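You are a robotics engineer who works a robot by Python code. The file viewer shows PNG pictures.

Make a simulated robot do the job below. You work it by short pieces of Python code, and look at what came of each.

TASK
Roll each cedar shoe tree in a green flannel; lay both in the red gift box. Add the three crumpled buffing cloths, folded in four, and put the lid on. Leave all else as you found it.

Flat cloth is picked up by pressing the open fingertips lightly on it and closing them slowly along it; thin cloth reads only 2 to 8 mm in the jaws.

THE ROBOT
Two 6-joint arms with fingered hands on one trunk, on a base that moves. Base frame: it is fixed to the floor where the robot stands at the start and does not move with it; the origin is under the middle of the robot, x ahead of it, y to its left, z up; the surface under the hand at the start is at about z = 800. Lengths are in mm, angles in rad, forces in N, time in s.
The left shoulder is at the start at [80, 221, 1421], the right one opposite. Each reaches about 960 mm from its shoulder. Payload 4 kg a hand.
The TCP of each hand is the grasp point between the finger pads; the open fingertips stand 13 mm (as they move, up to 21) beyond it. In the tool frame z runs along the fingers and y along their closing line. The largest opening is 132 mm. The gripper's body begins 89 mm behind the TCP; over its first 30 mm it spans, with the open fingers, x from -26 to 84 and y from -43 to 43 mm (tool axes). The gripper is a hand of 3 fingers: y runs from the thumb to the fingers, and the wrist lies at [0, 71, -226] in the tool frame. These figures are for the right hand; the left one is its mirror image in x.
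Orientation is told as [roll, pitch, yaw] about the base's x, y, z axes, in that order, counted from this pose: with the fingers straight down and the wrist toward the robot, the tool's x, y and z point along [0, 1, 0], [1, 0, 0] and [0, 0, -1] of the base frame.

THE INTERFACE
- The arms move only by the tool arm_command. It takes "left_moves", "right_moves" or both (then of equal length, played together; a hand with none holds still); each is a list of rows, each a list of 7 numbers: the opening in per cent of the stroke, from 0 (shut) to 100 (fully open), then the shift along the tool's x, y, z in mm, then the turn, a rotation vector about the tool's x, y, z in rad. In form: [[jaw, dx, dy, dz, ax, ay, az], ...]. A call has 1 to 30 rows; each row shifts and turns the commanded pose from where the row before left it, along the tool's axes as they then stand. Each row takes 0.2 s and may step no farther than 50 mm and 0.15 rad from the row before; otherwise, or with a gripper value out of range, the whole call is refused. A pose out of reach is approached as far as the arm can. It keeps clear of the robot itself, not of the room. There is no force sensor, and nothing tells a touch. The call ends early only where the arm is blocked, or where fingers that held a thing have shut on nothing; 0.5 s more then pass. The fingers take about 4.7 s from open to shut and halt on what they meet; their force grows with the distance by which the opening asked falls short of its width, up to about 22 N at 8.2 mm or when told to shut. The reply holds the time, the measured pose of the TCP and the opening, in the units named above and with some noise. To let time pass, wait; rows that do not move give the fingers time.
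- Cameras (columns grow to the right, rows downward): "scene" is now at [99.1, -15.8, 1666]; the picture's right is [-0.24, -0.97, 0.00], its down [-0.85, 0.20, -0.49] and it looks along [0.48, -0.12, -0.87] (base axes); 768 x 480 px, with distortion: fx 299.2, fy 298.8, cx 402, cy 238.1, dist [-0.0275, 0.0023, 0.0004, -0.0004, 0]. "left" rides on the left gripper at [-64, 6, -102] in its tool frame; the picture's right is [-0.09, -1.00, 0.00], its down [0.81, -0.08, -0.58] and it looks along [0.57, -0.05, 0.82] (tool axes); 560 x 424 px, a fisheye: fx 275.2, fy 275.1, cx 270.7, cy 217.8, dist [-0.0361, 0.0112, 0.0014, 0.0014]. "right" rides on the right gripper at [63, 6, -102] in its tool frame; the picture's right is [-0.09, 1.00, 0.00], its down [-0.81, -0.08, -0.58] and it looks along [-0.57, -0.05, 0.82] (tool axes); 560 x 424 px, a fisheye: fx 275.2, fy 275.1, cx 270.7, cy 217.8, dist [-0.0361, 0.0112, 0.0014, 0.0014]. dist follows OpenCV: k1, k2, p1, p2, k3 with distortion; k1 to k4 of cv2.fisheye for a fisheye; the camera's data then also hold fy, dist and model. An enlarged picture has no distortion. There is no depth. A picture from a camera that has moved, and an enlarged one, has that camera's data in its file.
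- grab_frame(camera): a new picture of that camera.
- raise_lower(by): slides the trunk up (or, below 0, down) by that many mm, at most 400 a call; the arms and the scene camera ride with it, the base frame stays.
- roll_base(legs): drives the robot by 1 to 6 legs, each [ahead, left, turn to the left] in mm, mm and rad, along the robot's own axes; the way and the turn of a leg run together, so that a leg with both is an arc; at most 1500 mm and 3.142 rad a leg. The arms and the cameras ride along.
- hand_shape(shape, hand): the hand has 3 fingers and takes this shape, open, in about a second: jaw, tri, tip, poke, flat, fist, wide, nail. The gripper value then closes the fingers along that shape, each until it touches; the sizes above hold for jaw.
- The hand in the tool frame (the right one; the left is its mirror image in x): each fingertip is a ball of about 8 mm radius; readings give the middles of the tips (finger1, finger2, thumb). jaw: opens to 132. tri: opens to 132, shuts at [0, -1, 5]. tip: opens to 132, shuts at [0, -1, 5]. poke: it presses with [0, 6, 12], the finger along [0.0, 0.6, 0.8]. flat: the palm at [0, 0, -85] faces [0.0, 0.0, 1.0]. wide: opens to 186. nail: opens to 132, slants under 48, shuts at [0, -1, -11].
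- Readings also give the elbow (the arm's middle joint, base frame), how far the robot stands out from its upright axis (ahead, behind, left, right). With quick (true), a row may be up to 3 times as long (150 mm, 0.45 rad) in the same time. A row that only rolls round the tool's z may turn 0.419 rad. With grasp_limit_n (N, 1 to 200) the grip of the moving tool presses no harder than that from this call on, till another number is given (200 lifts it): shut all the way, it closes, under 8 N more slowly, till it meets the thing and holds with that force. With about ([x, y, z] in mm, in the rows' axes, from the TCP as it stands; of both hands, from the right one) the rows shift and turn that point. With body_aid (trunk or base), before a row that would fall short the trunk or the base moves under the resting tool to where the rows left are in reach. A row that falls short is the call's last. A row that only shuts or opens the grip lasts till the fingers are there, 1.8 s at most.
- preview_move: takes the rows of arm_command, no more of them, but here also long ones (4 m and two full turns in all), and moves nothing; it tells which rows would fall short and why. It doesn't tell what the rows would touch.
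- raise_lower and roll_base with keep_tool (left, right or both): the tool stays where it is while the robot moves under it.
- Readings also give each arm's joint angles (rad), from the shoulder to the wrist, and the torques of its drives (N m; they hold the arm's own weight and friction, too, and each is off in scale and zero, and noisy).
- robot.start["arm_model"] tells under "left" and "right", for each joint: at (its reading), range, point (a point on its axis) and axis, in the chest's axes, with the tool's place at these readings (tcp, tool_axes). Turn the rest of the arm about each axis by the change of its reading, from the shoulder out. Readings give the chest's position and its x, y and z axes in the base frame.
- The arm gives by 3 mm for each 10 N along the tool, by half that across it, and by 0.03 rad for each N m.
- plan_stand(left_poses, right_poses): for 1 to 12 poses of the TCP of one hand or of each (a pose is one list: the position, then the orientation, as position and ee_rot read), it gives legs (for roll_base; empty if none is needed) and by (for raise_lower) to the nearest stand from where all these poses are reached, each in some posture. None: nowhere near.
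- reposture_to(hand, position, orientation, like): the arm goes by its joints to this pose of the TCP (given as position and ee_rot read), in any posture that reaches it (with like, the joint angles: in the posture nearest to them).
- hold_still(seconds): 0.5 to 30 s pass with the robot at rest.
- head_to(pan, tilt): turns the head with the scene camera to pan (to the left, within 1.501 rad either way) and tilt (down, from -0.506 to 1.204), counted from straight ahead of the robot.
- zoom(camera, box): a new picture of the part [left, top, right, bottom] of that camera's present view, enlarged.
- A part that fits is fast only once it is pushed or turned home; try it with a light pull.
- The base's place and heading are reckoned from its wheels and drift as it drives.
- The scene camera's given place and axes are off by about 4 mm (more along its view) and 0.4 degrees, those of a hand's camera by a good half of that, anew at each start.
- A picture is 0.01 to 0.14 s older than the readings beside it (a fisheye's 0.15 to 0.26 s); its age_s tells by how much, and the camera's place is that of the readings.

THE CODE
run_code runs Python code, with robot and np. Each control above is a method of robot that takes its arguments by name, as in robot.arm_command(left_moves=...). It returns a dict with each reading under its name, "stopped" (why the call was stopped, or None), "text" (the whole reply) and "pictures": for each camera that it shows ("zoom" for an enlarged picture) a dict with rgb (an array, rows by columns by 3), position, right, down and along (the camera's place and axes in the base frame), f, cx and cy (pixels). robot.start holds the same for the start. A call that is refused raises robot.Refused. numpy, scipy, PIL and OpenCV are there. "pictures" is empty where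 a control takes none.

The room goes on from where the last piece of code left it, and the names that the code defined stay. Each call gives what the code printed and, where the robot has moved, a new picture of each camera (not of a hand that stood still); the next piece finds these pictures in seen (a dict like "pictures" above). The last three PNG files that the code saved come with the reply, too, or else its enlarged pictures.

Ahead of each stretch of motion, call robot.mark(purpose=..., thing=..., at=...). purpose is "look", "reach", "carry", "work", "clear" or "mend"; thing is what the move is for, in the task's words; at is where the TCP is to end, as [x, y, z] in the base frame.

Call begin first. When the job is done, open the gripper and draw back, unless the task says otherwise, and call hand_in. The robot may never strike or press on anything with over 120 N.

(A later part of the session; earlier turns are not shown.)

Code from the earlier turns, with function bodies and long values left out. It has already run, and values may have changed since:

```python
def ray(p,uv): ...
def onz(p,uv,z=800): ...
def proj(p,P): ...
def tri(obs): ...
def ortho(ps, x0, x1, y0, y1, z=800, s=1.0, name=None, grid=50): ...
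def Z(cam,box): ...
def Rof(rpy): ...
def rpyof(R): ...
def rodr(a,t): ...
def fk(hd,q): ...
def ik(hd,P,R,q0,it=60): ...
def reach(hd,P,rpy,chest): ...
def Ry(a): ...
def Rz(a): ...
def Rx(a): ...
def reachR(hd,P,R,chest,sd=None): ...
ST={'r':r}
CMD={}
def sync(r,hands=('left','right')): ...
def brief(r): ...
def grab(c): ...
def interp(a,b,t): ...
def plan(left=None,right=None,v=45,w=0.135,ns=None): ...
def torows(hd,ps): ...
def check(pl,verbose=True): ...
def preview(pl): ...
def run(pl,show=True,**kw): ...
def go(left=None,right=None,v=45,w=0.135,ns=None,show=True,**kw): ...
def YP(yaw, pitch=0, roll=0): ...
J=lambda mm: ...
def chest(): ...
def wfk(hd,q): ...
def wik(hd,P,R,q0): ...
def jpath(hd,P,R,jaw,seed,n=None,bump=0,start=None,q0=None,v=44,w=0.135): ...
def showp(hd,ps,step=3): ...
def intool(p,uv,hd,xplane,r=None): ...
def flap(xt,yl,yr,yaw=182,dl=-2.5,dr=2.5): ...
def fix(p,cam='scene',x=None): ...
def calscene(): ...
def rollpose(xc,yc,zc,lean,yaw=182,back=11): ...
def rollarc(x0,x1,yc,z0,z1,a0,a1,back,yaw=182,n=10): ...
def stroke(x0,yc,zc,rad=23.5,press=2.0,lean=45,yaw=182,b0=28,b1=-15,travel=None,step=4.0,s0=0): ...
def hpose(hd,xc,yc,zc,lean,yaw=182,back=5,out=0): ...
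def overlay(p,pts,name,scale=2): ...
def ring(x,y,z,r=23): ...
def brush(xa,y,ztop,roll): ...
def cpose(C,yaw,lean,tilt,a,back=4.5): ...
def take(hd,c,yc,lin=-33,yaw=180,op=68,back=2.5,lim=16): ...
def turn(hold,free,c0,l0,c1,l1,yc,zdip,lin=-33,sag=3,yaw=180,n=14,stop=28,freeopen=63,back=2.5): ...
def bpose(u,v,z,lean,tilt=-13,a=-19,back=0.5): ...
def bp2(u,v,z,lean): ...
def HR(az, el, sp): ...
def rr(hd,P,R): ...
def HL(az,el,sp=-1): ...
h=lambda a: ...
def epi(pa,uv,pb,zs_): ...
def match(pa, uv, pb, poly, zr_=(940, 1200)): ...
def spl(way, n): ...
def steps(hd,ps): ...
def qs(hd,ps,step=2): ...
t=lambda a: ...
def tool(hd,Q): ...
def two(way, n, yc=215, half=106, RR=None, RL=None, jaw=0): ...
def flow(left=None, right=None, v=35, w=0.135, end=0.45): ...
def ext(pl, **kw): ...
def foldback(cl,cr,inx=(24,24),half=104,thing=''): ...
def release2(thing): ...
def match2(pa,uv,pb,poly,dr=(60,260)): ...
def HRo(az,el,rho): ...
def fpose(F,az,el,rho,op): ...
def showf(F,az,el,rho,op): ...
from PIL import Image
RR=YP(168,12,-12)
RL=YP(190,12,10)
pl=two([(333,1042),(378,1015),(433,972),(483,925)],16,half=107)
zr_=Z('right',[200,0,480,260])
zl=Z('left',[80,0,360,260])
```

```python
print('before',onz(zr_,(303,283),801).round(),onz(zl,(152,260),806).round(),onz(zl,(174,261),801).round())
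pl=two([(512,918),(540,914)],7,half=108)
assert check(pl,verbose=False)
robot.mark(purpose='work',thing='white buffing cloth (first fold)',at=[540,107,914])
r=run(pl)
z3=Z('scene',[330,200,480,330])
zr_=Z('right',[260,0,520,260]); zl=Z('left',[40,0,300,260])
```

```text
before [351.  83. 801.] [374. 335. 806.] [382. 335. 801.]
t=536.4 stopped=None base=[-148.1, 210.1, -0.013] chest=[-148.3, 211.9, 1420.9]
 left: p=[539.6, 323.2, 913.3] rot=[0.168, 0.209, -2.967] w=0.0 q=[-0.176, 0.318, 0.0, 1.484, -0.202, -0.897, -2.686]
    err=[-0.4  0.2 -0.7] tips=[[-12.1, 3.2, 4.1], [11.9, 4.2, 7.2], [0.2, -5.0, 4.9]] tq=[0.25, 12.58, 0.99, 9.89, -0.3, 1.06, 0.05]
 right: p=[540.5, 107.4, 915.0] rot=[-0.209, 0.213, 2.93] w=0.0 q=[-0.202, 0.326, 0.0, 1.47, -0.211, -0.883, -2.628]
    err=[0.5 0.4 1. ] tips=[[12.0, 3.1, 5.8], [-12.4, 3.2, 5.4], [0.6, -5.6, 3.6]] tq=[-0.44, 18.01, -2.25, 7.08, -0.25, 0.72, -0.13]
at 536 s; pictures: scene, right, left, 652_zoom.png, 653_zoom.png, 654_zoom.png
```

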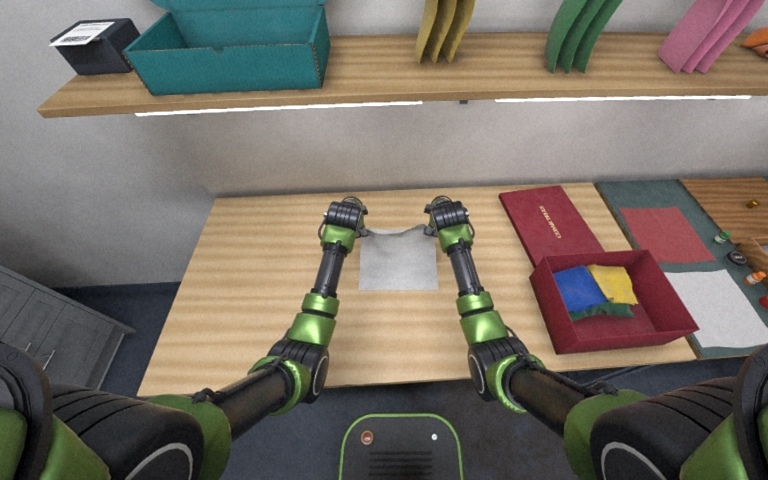

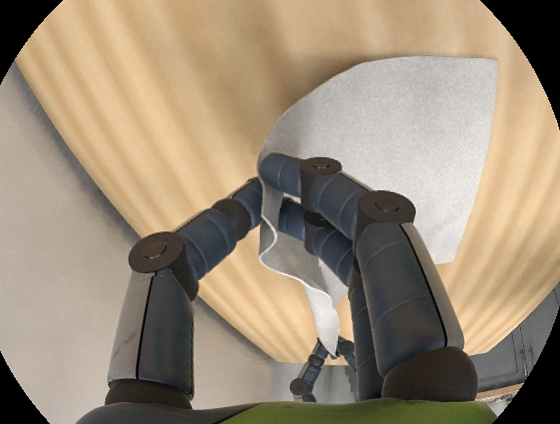

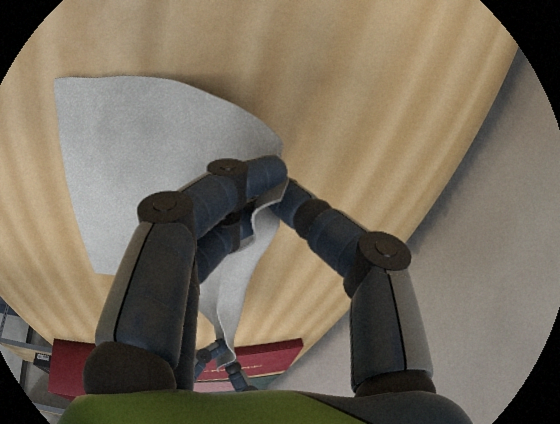

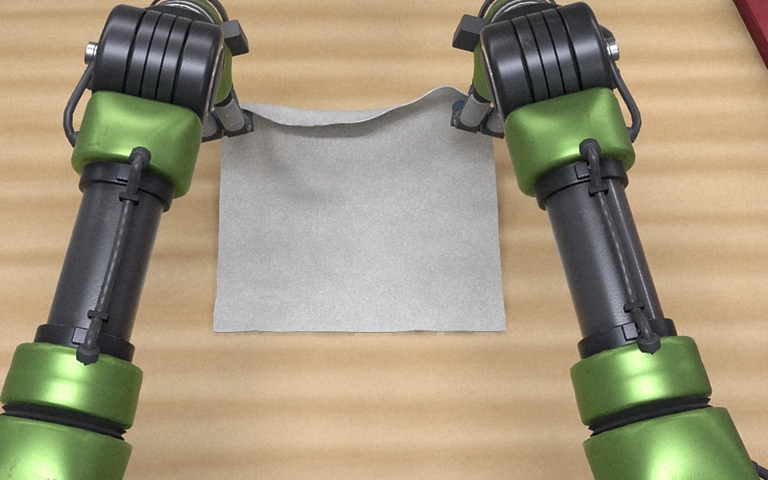

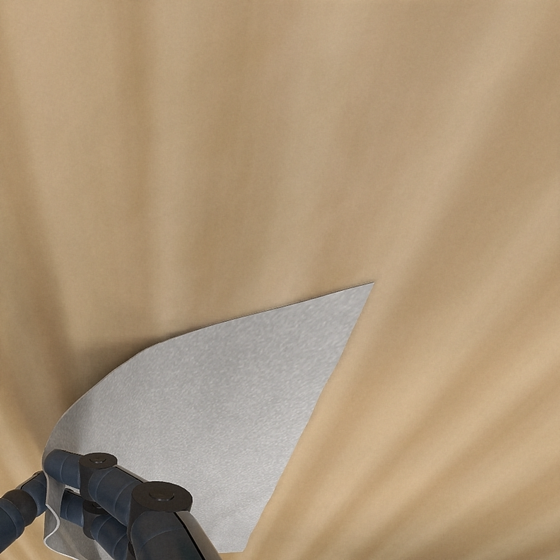

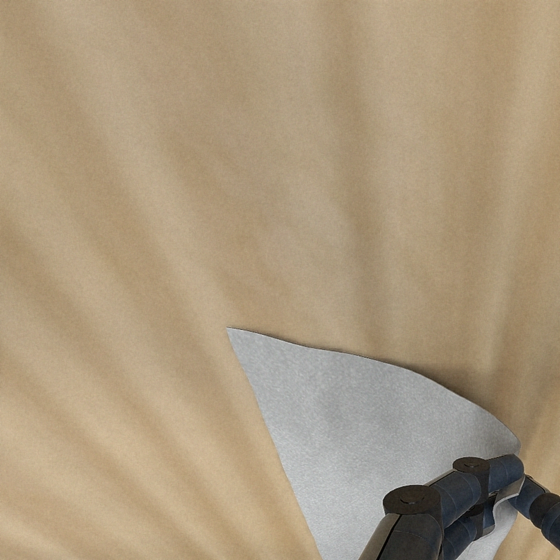

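```python
cr=onz(zr_,(374,282),801);cl=onz(zl,(226,327),801);print(cr,cl,np.linalg.norm(cl-cr))
a=Z('left',[225,140,325,240]); b=Z('right',[220,160,320,270]); c=Z('left',[205,325,265,385]); d=Z('right',[300,320,360,380])
Image.fromarray(np.vstack([np.hstack([a['rgb'],b['rgb']]),np.hstack([c['rgb'],d['rgb']])])).save('a.png')
```

```text
[377.59  83.28 801.  ] [384.22 339.12 801.  ] 255.93341289979818
at 536 s; pictures: a.png
```

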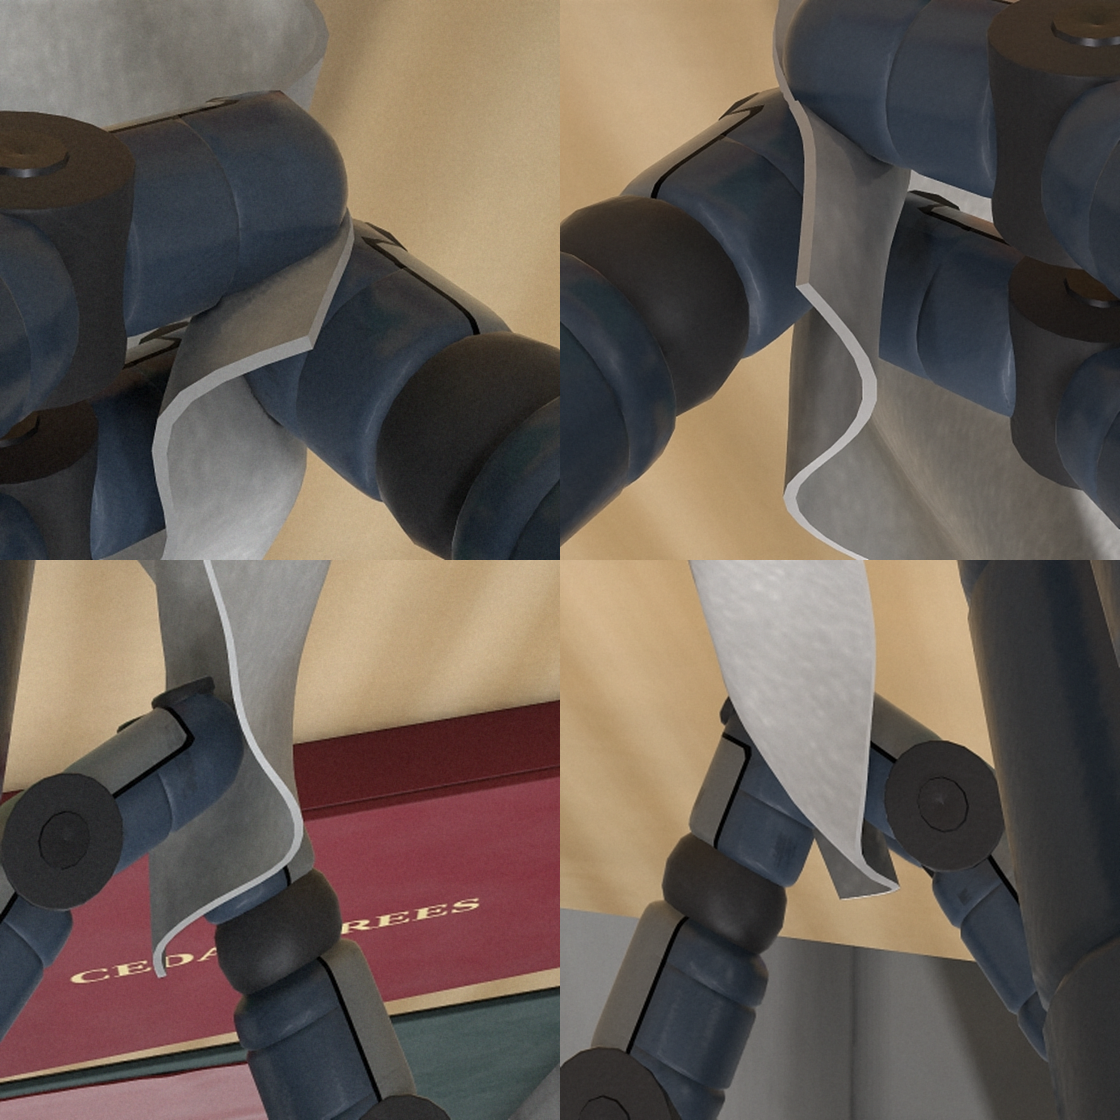

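```python
XL=tri([(a,(313,342)),(d,(840-560,898-560))]);XR=tri([(b,(803-560,287)),(c,(162,975-560))])
print(XL,tool('left',XL[0]));print(XR,tool('right',XR[0]))
```

```text
(array([537.22, 335.04, 925.41]), [0.1, 0.1]) [ -9.9  -2.2 -13.8]
(array([537.56,  99.49, 930.36]), [0.2, 0.2]) [  5.   -2.1 -16.7]
at 536 s; pictures: none, as the robot has not moved
```

```python
ex,ey=foldback(cl+[0,-1.5,0],cr+[0,-1.5,0],inx=(24,27),half=115,thing='white buffing cloth (first fold)')
z3=Z('scene',[330,220,480,330])
zr_=Z('right',[180,40,440,300]); zl=Z('left',[110,40,370,300])
```

```text
left 14 rows; least margin 0.32 (0, 6) max dq 0.07 end q [-0.3  -0.16  0.    1.68 -0.78 -0.42 -2.18] highest joint near shelf 1074
right 14 rows; least margin 0.37 (0, 6) max dq 0.07 end q [-0.31 -0.16  0.    1.68 -0.81 -0.43 -2.11] highest joint near shelf 1073
t=539.9 stopped=None base=[-148.1, 210.1, -0.013] chest=[-150.3, 211.9, 1420.9]
 left: p=[408.5, 324.1, 831.2] rot=[0.14, 0.522, -3.033] w=0.0 q=[-0.297, -0.162, 0.0, 1.684, -0.768, -0.415, -2.187]
    err=[ 0.62  0.06 -0.8 ] tips=[[-12.1, 3.2, 4.1], [11.9, 4.2, 7.2], [0.2, -5.0, 4.9]] tq=[0.81, 5.1, 1.05, 9.53, -0.66, 0.54, -0.22]
 right: p=[405.8, 94.8, 832.3] rot=[-0.178, 0.525, 2.976] w=0.0 q=[-0.311, -0.162, 0.0, 1.682, -0.813, -0.426, -2.103]
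    err=[0.88 0.76 0.3 ] tips=[[12.0, 3.1, 5.8], [-12.4, 3.2, 5.4], [0.6, -5.6, 3.6]] tq=[0.86, 7.83, -2.32, 7.0, -0.73, 0.13, -0.33]
at 540 s; pictures: scene, right, left, 661_zoom.png, 662_zoom.png, 663_zoom.png
```

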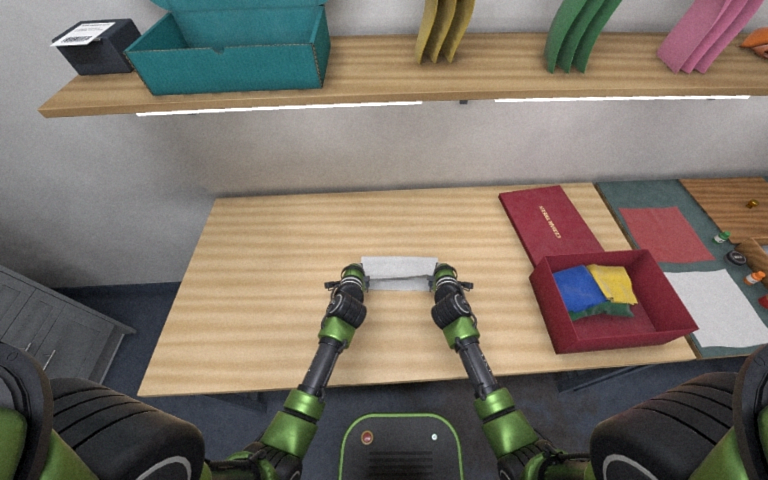

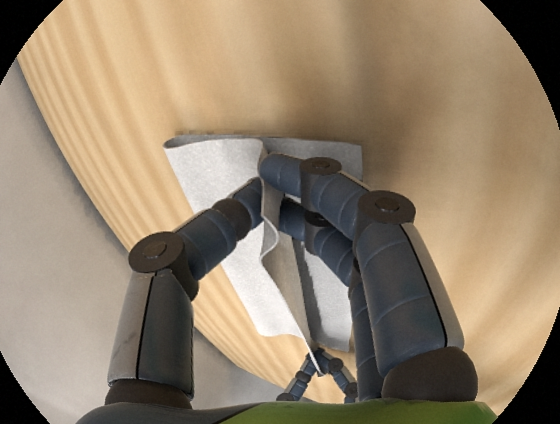

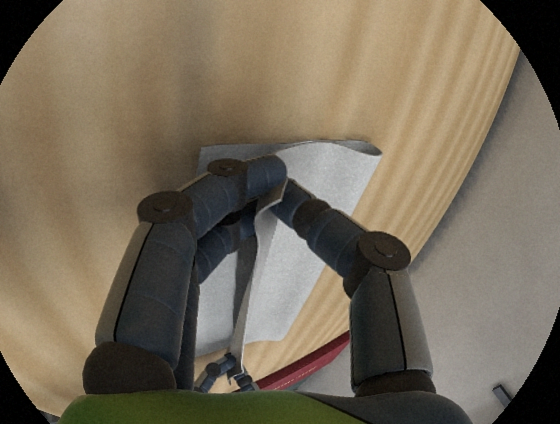

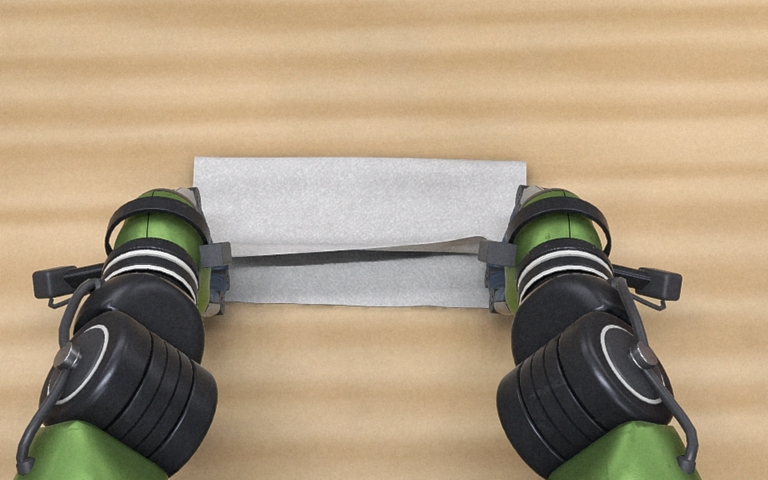

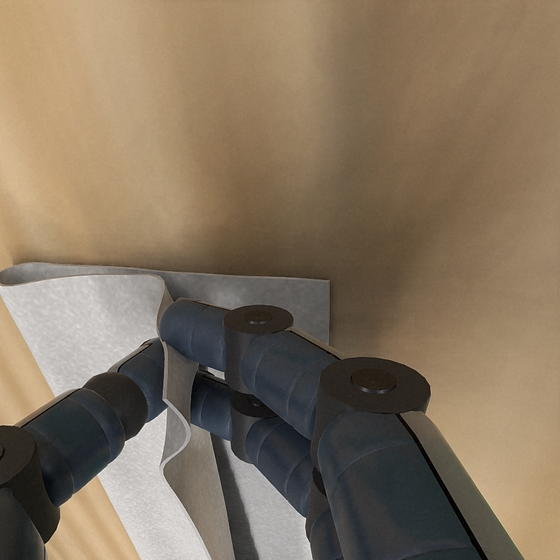

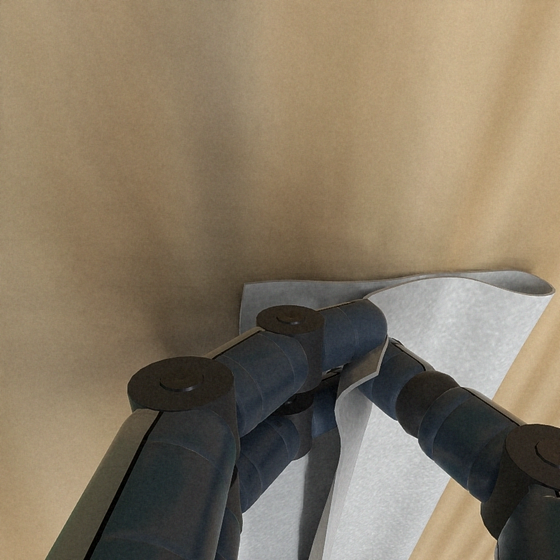

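```python
print('near',onz(zr_,(330,280),801).round(),onz(zl,(244,284),801).round())
print('fold',onz(zr_,(0,278),806).round(),onz(zl,(554,290),806).round())
s=fix(z3);print(onz(s,(195,157),808).round(),onz(s,(526,162),808).round())
```

```text
near [372.  80. 801.] [385. 338. 801.]
fold [501.  80. 806.] [516. 329. 806.]
[505. 335. 808.] [496.  75. 808.]
at 540 s; pictures: none, as the robot has not moved
```

```python
go(right=[(CMD['right'][0]+[-7,0,-2],None,0)],left=[(CMD['left'][0]+[-3,0,-2],None,0)],ns=[1],show=False)
release2('white buffing cloth (first fold)')
brief(ST['r'])
z3=Z('scene',[330,220,480,330])
zr_=grab('right'); zl=grab('left')
ortho([fix(z3)],330,560,40,380,z=804,s=2.5,name='a.png')
```

```text
t=543.0 stopped=None base=[-148.1, 210.1, -0.013] chest=[-150.5, 211.9, 1420.9]
 left: p=[377.1, 356.1, 859.2] rot=[0.14, 0.522, -3.033] w=24.6 q=[-0.222, -0.272, 0.0, 1.862, -0.541, -0.424, -2.436]
    err=[ 0.22  0.06 -0.8 ] tips=[[-11.9, 19.9, 5.8], [12.1, 20.8, 5.9], [-0.2, -21.6, 4.1]] tq=[-0.06, 3.49, 1.05, 9.66, -0.39, 0.97, 0.06]
 right: p=[371.1, 62.6, 860.0] rot=[-0.176, 0.525, 2.976] w=23.0 q=[-0.236, -0.281, 0.0, 1.868, -0.599, -0.428, -2.34]
    err=[1.18 0.56 0.  ] tips=[[12.0, 19.8, 4.9], [-11.3, 20.3, 4.6], [-0.1, -20.4, 4.2]] tq=[0.09, 6.3, -2.17, 7.09, -0.36, 0.65, -0.13]
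at 543 s; pictures: scene, right, left, a.png
```

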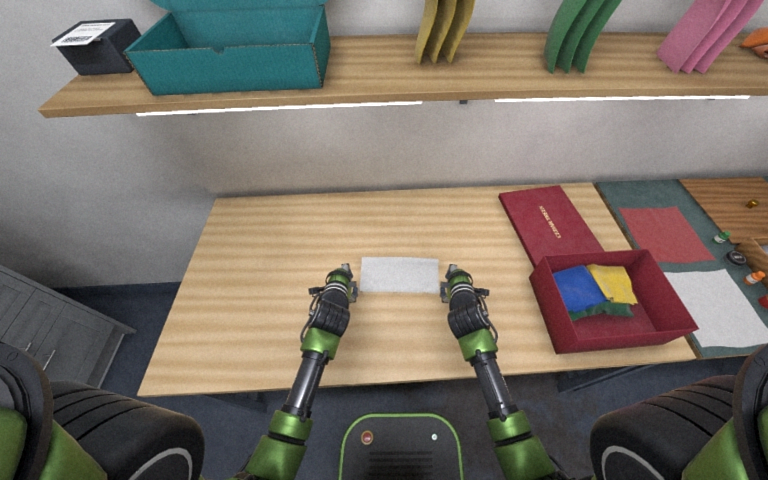

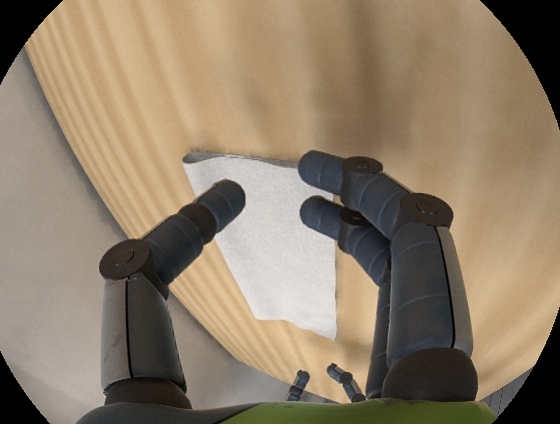

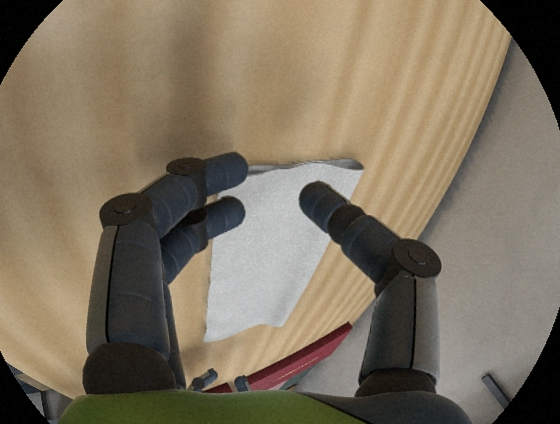

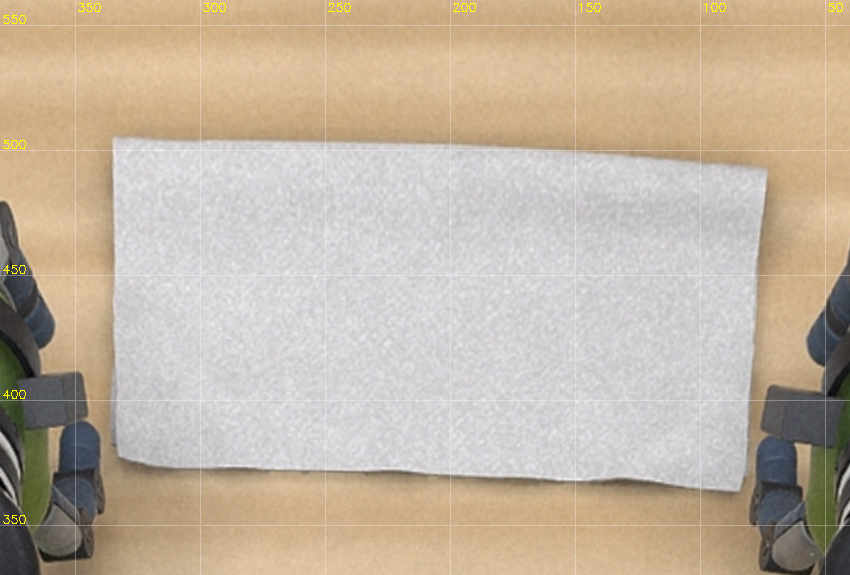

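```python
f1=onz(zr_,(183,159),806);f2=onz(zl,(364,168),806);n2=onz(zr_,(336,339),803);n1=onz(zl,(204,342),803)
print(f1.round(),f2.round(),n2.round(),n1.round())
ortho([zr_],330,560,40,380,z=804,s=1.6,name='a.png');ortho([zl],330,560,40,380,z=804,s=1.6,name='b.png')
C=np.array([443,208,812.]);RP=YP(87.3,-1.5,0)
sync(ST['r'],['left','right'])
pl=flow(right=[([385,95,905],YP(145,18,-6),J(45)),([425,175,905],YP(108,5,-1),J(66)),([443,208,850],RP,J(74))],
        left=[([350,385,910],YP(186,28,6),J(30)),([320,410,985],YP(184,24,4),J(30))],v=40)
qs('right',pl['right'],3);print(check(pl))
```

```text
[495.  78. 806.] [511. 328. 806.] [377. 342. 803.] [366.  93. 803.]
right 0 [373.  67. 873.] [-0.31 -0.24  0.    1.89 -0.71 -0.64 -2.21] 0.0 wrist [ 205.   76. 1040.]
right 3 [384.  93. 904.] [-0.46 -0.03  0.    1.85 -0.83 -1.21 -2.03] 0.0 wrist [ 256.  150. 1095.]
right 6 [404. 134. 912.] [-0.52  0.23  0.    1.62 -0.87 -1.6  -1.82] 0.0 wrist [ 326.  216. 1120.]
right 9 [426. 178. 904.] [-0.53  0.47  0.    1.27 -0.79 -1.84 -1.52] 0.0 wrist [ 398.  262. 1123.]
right 12 [443. 208. 850.] [-0.51  0.64  0.    0.84 -0.58 -1.83 -1.08] 0.0 wrist [ 446.  273. 1077.]
left 13 rows; least margin 0.03 (12, 6) max dq 0.08 end q [-0.06 -0.35  0.    2.34 -0.1  -0.88 -2.97] highest joint near shelf 0
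right 13 rows; least margin 0.14 (10, 5) max dq 0.21 end q [-0.51  0.64  0.    0.84 -0.58 -1.83 -1.08] highest joint near shelf 0
True
at 543 s; pictures: a.png, b.png
```

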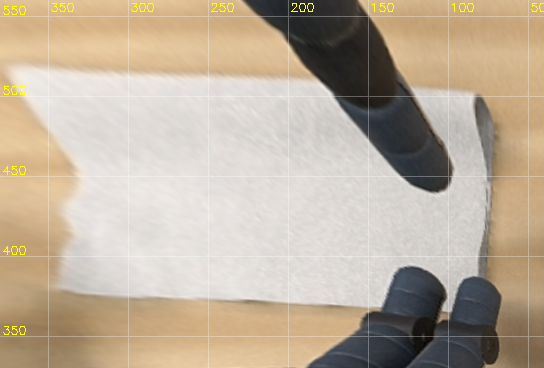

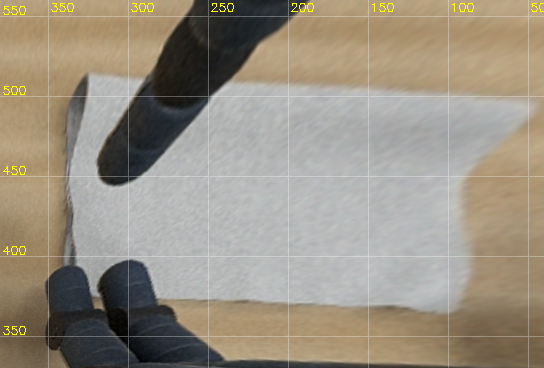

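```python
pl=flow(right=[([385,95,905],YP(145,18,-6),J(45)),([425,175,903],YP(108,5,-1),J(66)),([442,207.5,845],RP,J(74))],
        left=[([355,380,905],YP(192,29,7),J(30)),([325,400,965],YP(196,28,6),J(30))],v=40)
assert check(pl)
robot.mark(purpose='reach',thing='white buffing cloth (middle, for second fold)',at=[442,207,845])
r=run(pl)
zr_=grab('right');ortho([zr_],330,560,40,380,z=803,s=2,name='a.png')
```

```text
left 13 rows; least margin 0.3 (12, 3) max dq 0.06 end q [-0.23 -0.37  0.    2.26 -0.56 -0.82 -2.47] highest joint near shelf 0
right 13 rows; least margin 0.14 (10, 5) max dq 0.21 end q [-0.51  0.64  0.    0.82 -0.58 -1.81 -1.07] highest joint near shelf 0
t=546.2 stopped=None base=[-148.1, 210.1, -0.013] chest=[-149.5, 212.9, 1420.9]
 left: p=[324.2, 400.2, 965.5] rot=[0.105, 0.49, -2.855] w=29.6 q=[-0.239, -0.382, 0.0, 2.276, -0.581, -0.826, -2.449]
    err=[-0.8  0.2  0.5] tips=[[-11.4, 22.8, 5.0], [11.1, 23.5, 5.5], [0.0, -24.3, 3.9]] tq=[0.4, 1.61, 0.95, 9.62, -0.4, 0.95, 0.0]
 right: p=[441.5, 208.0, 844.4] rot=[-0.002, -0.023, 1.52] w=74.5 q=[-0.51, 0.63, 0.0, 0.855, -0.585, -1.829, -1.072]
    err=[-0.5  0.5 -0.6] tips=[[12.3, 45.2, 6.4], [-11.8, 44.8, 5.1], [-0.4, -46.0, 3.9]] tq=[-0.46, 22.76, -1.88, 5.92, -0.38, -0.16, -0.08]
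at 546 s; pictures: scene, right, left, a.png
```

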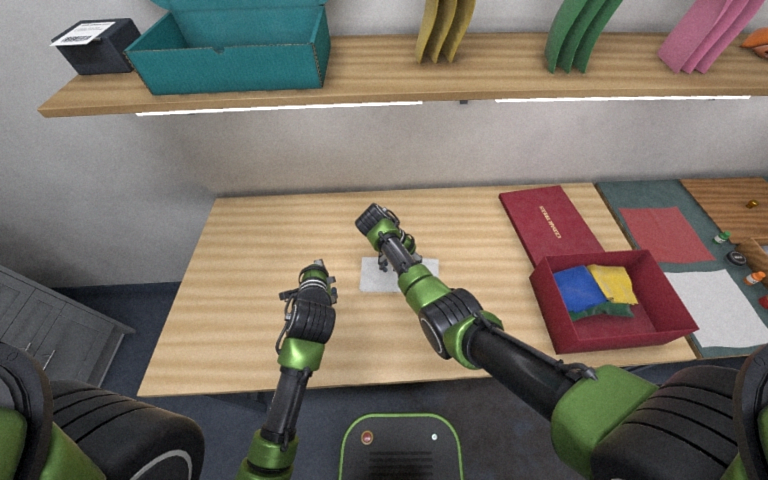

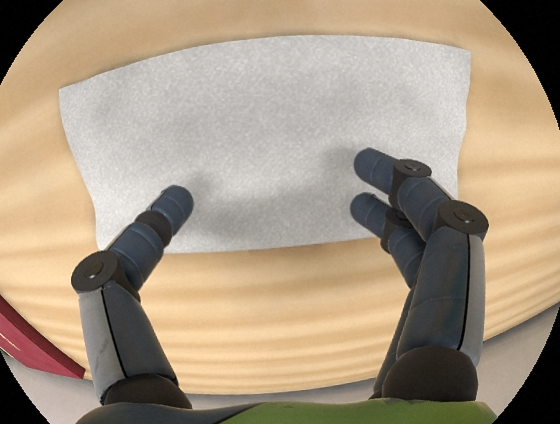

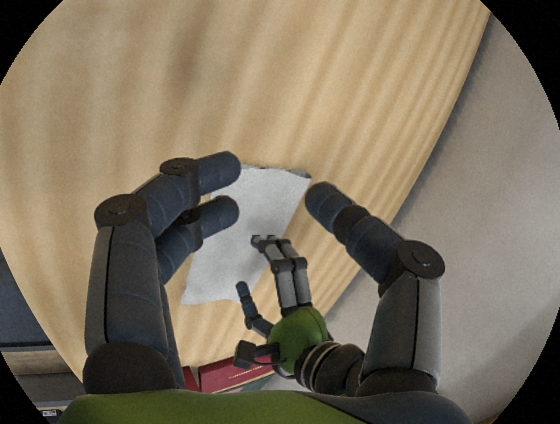

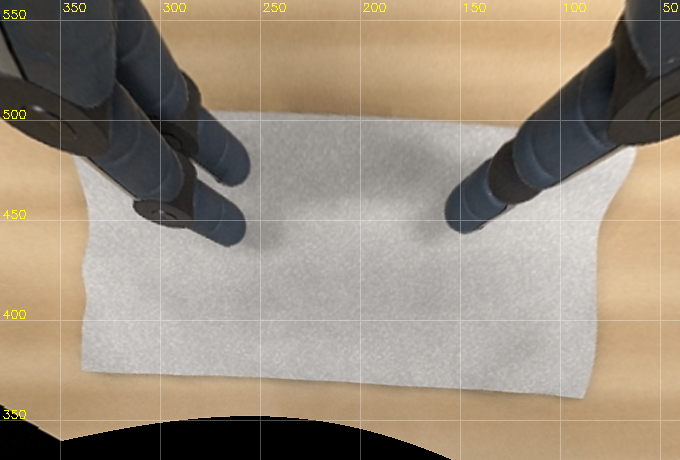

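```python
C=np.array([439.5,209.5,812.])
robot.mark(purpose='reach',thing='white buffing cloth (middle, for second fold)',at=C.tolist())
go(right=[(C+[0,0,10],RP,J(74)),(C+[0,0,3],RP,J(74)),(C,RP,J(74))],ns=[1,1,1],show=False)
brief(ST['r'])
r=go(right=[(None,None,J(70)),(None,None,J(66)),(None,None,J(62)),(None,None,J(58))],ns=[1,1,1,1],grasp_limit_n=16)
zr_=Z('right',[130,60,430,300]);zl=Z('left',[170,150,330,330])
```

```text
t=547.1 stopped=None base=[-148.1, 210.1, -0.013] chest=[-150.7, 213.1, 1421.1]
 left: p=[323.7, 400.4, 965.7] rot=[0.105, 0.49, -2.855] w=29.6 q=[-0.239, -0.382, 0.0, 2.274, -0.581, -0.824, -2.447]
    err=[-1.3  0.4  0.7] tips=[[-11.4, 22.8, 5.0], [11.1, 23.5, 5.5], [0.0, -24.3, 3.9]] tq=[0.25, 2.31, 0.86, 9.05, -0.4, 1.08, -0.03]
 right: p=[439.6, 210.6, 815.3] rot=[-0.005, -0.017, 1.522] w=74.1 q=[-0.517, 0.668, 0.0, 0.695, -0.574, -1.731, -0.998]
    err=[0.1 1.1 3.3] tips=[[12.3, 45.2, 6.4], [-11.8, 44.8, 5.1], [-0.4, -46.0, 3.9]] tq=[-0.73, 17.64, -2.5, 3.47, 0.21, 0.07, -0.19]
t=549.6 stopped=None base=[-148.1, 210.1, -0.013] chest=[-150.3, 213.0, 1420.9]
 left: p=[324.1, 400.3, 965.8] rot=[0.105, 0.49, -2.855] w=29.6 q=[-0.239, -0.382, 0.0, 2.274, -0.581, -0.826, -2.449]
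    err=[-0.9  0.3  0.8] tips=[[-11.4, 22.8, 5.0], [11.1, 23.5, 5.5], [0.0, -24.3, 3.9]] tq=[0.0, 1.65, 1.07, 9.46, -0.52, 1.03, 0.05]
 right: p=[439.6, 210.9, 814.0] rot=[-0.005, -0.024, 1.522] w=40.2 q=[-0.515, 0.665, 0.0, 0.7, -0.569, -1.73, -1.0]
    err=[0.1 1.4 2. ] tips=[[12.1, 27.3, 4.2], [-11.6, 27.1, 3.9], [0.3, -23.8, 2.0]] tq=[-0.16, 19.97, -2.67, 3.71, -0.24, -0.21, -0.19]
at 550 s; pictures: scene, right, 676_zoom.png, 677_zoom.png
```

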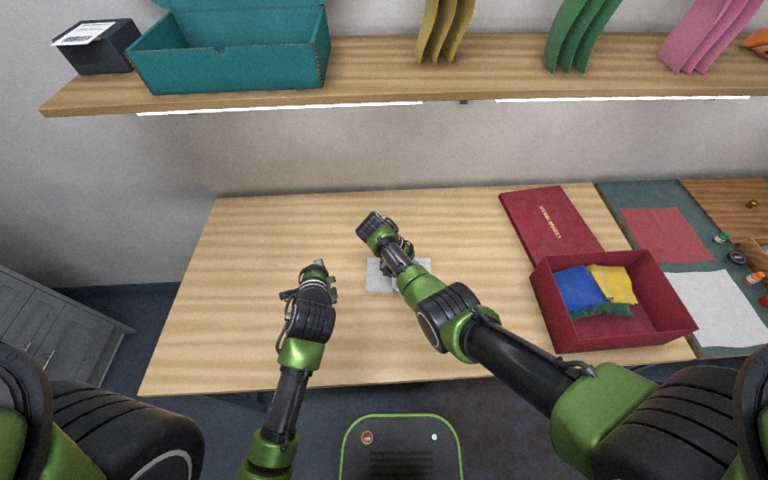

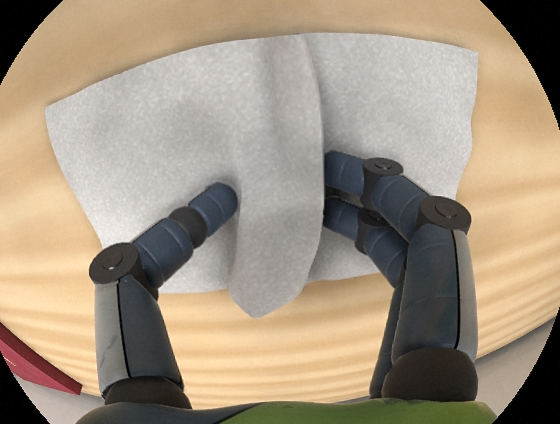

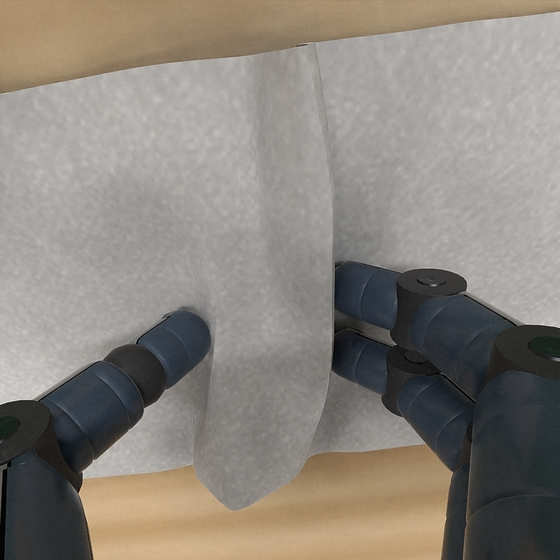

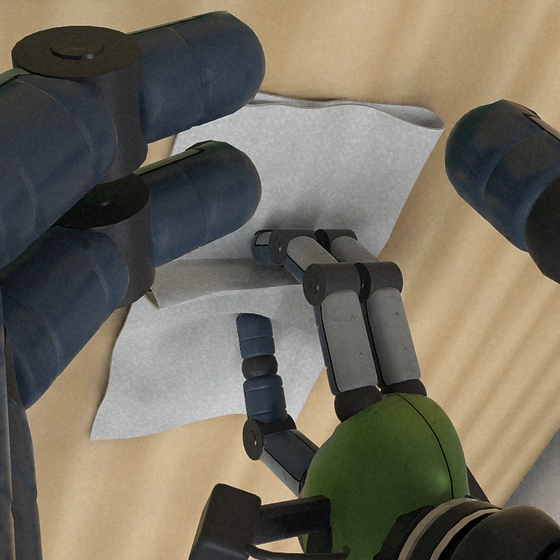

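```python
r=go(right=[(C+[0,0,1],None,J(36)),(C+[0,0,2],None,J(30)),(C+[0,0,2],None,J(25)),(C+[0,0,3],None,J(20)),(C+[0,0,4],None,J(14)),(None,None,0)],ns=[1]*6,grasp_limit_n=16)
zr_=Z('right',[130,40,430,330]);zl=Z('left',[170,150,330,330])
```

```text
t=551.8 stopped=None base=[-148.1, 210.1, -0.013] chest=[-149.5, 212.9, 1420.9]
 left: p=[324.4, 400.3, 965.6] rot=[0.105, 0.49, -2.855] w=29.6 q=[-0.239, -0.382, 0.0, 2.276, -0.581, -0.826, -2.449]
    err=[-0.6  0.3  0.6] tips=[[-11.4, 22.8, 5.0], [11.1, 23.5, 5.5], [0.0, -24.3, 3.9]] tq=[0.16, 1.93, 0.97, 9.46, -0.49, 1.0, 0.02]
 right: p=[439.4, 210.0, 815.7] rot=[-0.002, -0.023, 1.522] w=12.5 q=[-0.515, 0.66, 0.0, 0.716, -0.571, -1.738, -1.007]
    err=[-0.1  0.5 -0.3] tips=[[11.6, 11.5, 3.5], [-11.8, 9.7, 3.2], [0.0, -7.1, -0.4]] tq=[0.0, 22.23, -2.23, 5.9, -0.43, -0.27, -0.17]
at 552 s; pictures: scene, right, 680_zoom.png, 681_zoom.png
```

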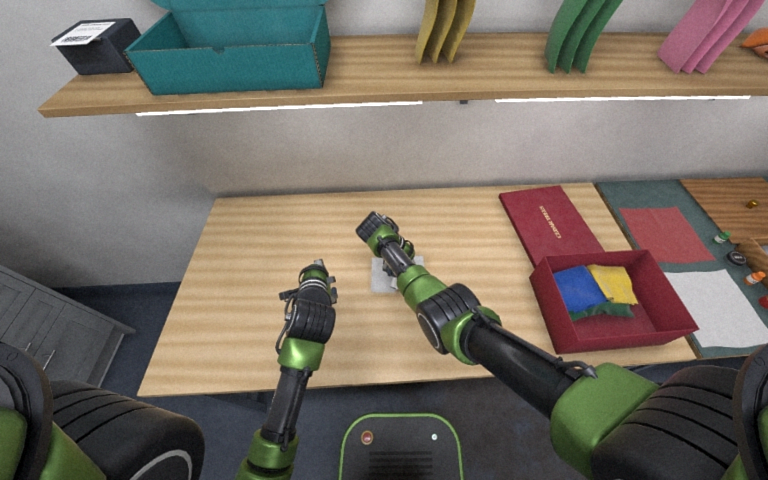

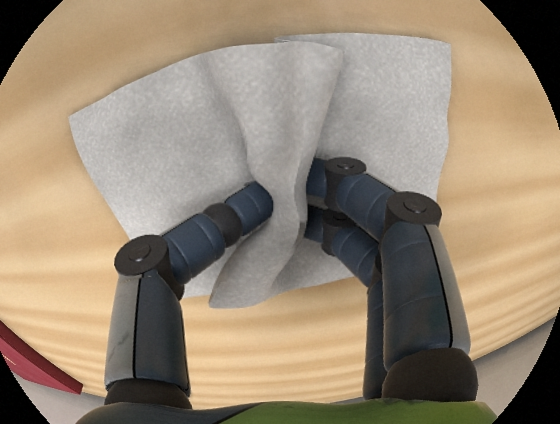

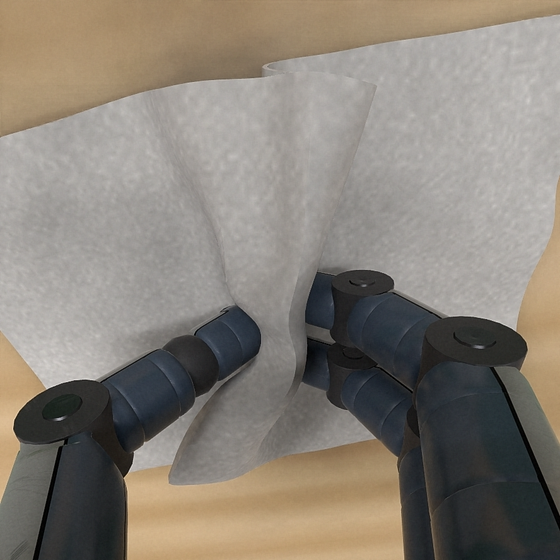

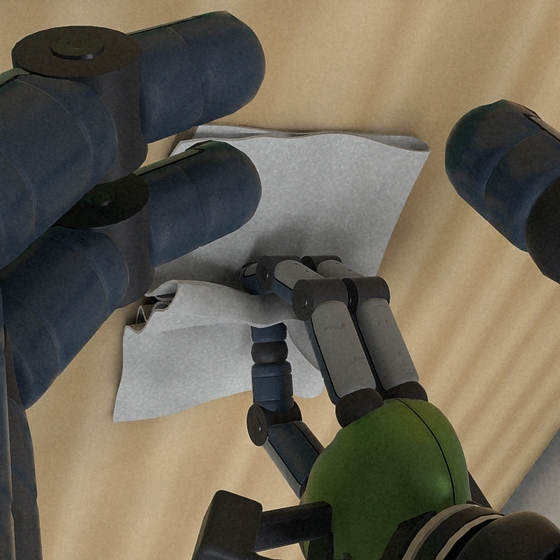

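```python
pl=flow(right=[([432,210,865],YP(90,-1,0),0),([412,160,955],YP(100,1,-1),0),([385,40,1000],YP(102,-1,0),0)],v=32)
assert check(pl)
robot.mark(purpose='carry',thing='white buffing cloth, folded in four',at=[385,40,1000])
r=run(pl)
z3=Z('scene',[520,235,680,345]);zr_=Z('right',[130,0,430,330]);zl=Z('left',[150,230,330,400])
```

```text
right row 5 short 2.2 [-0.48  0.44  0.    1.49 -0.77 -2.01 -1.58]
right row 6 short 5.6 [-0.44  0.4   0.    1.59 -0.79 -2.01 -1.67]
right row 7 short 7.6 [-0.4   0.37  0.    1.67 -0.79 -2.01 -1.75]
right row 8 short 7.8 [-0.34  0.35  0.    1.74 -0.79 -2.01 -1.82]
right row 9 short 6.5 [-0.29  0.32  0.    1.79 -0.78 -2.01 -1.88]
right row 10 short 5.0 [-0.26  0.31  0.    1.82 -0.77 -2.01 -1.92]
right 11 rows; least margin 0.0 (5, 5) max dq 0.16 end q [-0.26  0.31  0.    1.82 -0.77 -2.01 -1.92] highest joint near shelf 0
Traceback (most recent call last):
  File "code231", line 2, in <module>
    assert check(pl)
           ~~~~~^^^^
AssertionError
at 552 s; pictures: none, as the robot has not moved
```

```python
pl=flow(right=[([428,214,865],YP(93),0),([407,150,950],YP(108,3,-1),0),([368,-50,1005],YP(101,-2,0),0)],v=34)
assert check(pl)
robot.mark(purpose='carry',thing='white buffing cloth, folded in four',at=[368,-50,1005])
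r=run(pl)
z3=Z('scene',[430,215,680,365]);zr_=Z('right',[100,0,460,340]);zl=grab('left')
```

```text
right 13 rows; least margin 0.04 (10, 5) max dq 0.18 end q [-0.06  0.25  0.    1.93 -0.72 -1.96 -2.07] highest joint near shelf 0
t=554.9 stopped=None base=[-148.1, 210.1, -0.013] chest=[-150.1, 211.7, 1420.9]
 left: p=[324.4, 399.5, 965.7] rot=[0.105, 0.49, -2.857] w=29.6 q=[-0.239, -0.38, 0.0, 2.274, -0.579, -0.826, -2.449]
    err=[-0.6 -0.5  0.7] tips=[[-11.4, 22.8, 5.0], [11.1, 23.5, 5.5], [0.0, -24.3, 3.9]] tq=[-0.08, 2.22, 0.88, 9.5, -0.56, 0.98, 0.03]
 right: p=[367.4, -49.9, 1004.9] rot=[0.002, -0.033, 1.764] w=12.1 q=[-0.061, 0.246, 0.0, 1.943, -0.724, -1.965, -2.079]
    err=[-0.6  0.1 -0.1] tips=[[11.6, 11.5, 3.5], [-11.8, 9.7, 3.2], [0.0, -7.1, -0.4]] tq=[0.17, 14.89, -2.21, 6.03, -0.57, 0.26, -0.18]
at 555 s; pictures: scene, right, 684_zoom.png, 685_zoom.png
```

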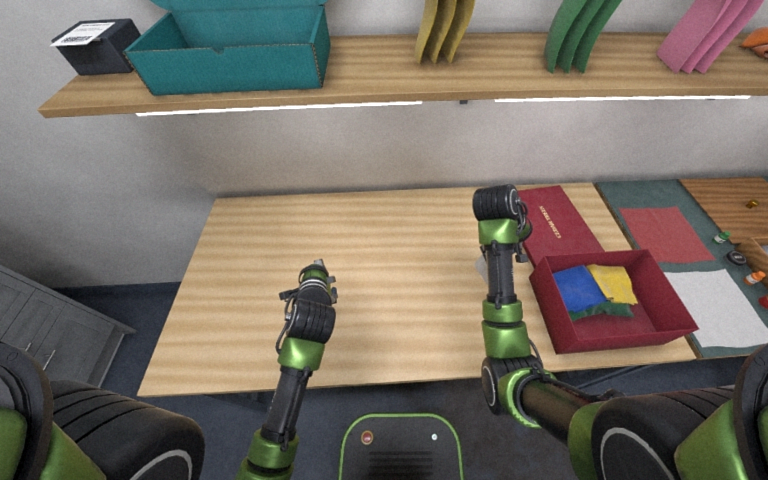

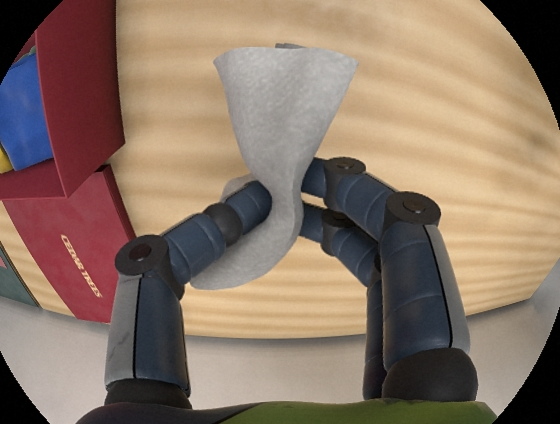

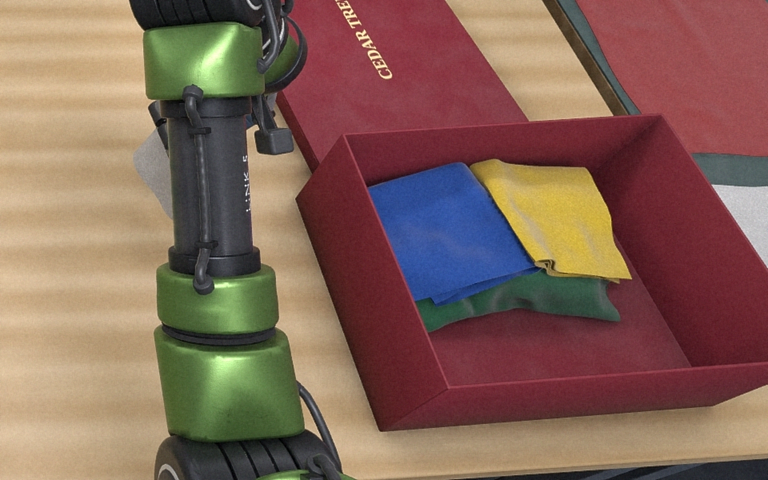

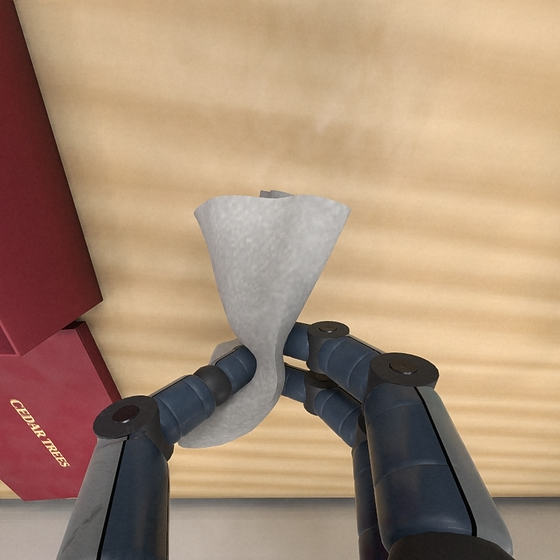

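```python
print(proj(zl,np.array([[368,-50,1005.],[368,-50,890]])))
u=proj(zl,np.array([[368,-50,960.]]))[0]
za=Z('left',[int(u[0]-60),int(u[1]-60),int(u[0]+60),int(u[1]+60)])
zb=Z('right',[190,10,390,160])
zc=Z('scene',[460,225,540,300])
```

```text
[[214.11 434.4 ]
 [189.8  380.11]]
Traceback (most recent call last):
  File "code233", line 3, in <module>
    za=Z('left',[int(u[0]-60),int(u[1]-60),int(u[0]+60),int(u[1]+60)])
  File "code3", line 3, in Z
    def Z(cam,box): return robot.zoom(camera=cam,box=box)['pictures']['zoom']
                           ~~~~~~~~~~^^^^^^^^^^^^^^^^^^^^
Refused: 472 is not a number from 0 to 424
at 555 s; pictures: none, as the robot has not moved
```

```python
zb=Z('right',[190,10,390,160])
zc=Z('scene',[460,225,540,300])
```

```text
at 556 s; pictures: 688_zoom.png, 689_zoom.png
```

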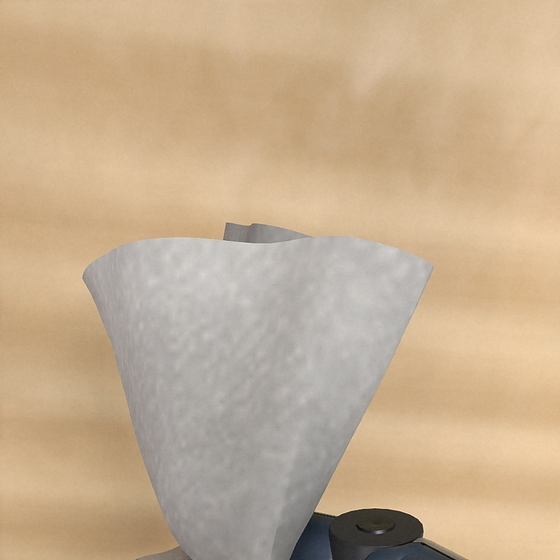

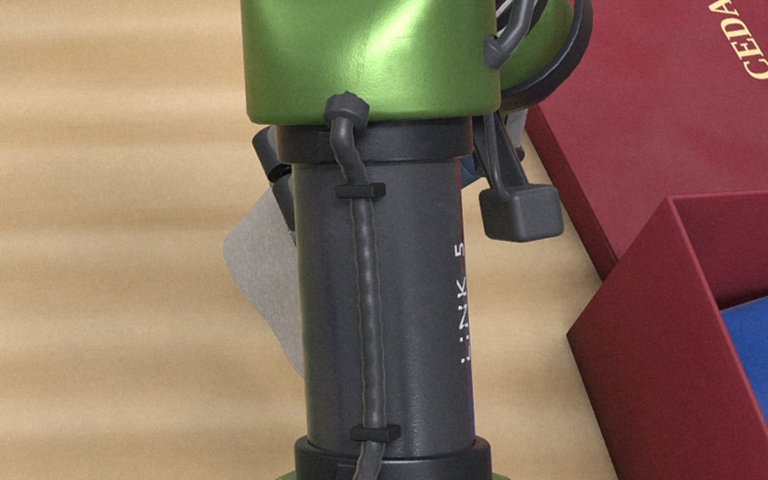

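```python
way=[([350,-180,992],YP(96,-10,0),0),([348,-246,968],YP(93,-18,0),0),([349,-305,927],YP(93,-28,0),0),([352,-362,899],YP(93,-35,0),0)]
pl=flow(right=way,v=24)
assert check(pl)
robot.mark(purpose='carry',thing='white buffing cloth, folded in four',at=[352,-362,899])
r=run(pl)
z3=Z('scene',[520,225,680,345]);zr_=Z('right',[130,10,470,350])
```

```text
right 16 rows; least margin 0.05 (0, 5) max dq 0.14 end q [ 0.77  0.67  0.    0.94 -0.06 -1.54 -2.4 ] highest joint near shelf 0
t=559.9 stopped=None base=[-148.1, 210.1, -0.013] chest=[-149.9, 210.3, 1420.9]
 left: p=[324.4, 398.6, 965.8] rot=[0.103, 0.49, -2.857] w=29.6 q=[-0.239, -0.382, 0.0, 2.274, -0.579, -0.826, -2.449]
    err=[-0.6 -1.4  0.8] tips=[[-11.4, 22.8, 5.0], [11.1, 23.5, 5.5], [0.0, -24.3, 3.9]] tq=[0.32, 2.0, 1.01, 9.4, -0.42, 1.02, 0.01]
 right: p=[350.6, -362.0, 899.9] rot=[0.003, -0.607, 1.621] w=10.9 q=[0.768, 0.648, 0.0, 0.983, -0.063, -1.562, -2.403]
    err=[-1.4  0.   0.9] tips=[[11.6, 11.5, 3.5], [-11.2, 9.7, 3.5], [0.5, -5.5, 0.2]] tq=[-0.28, 22.64, -2.45, 6.65, 0.01, -0.14, -0.15]
at 560 s; pictures: scene, right, 691_zoom.png, 692_zoom.png
```

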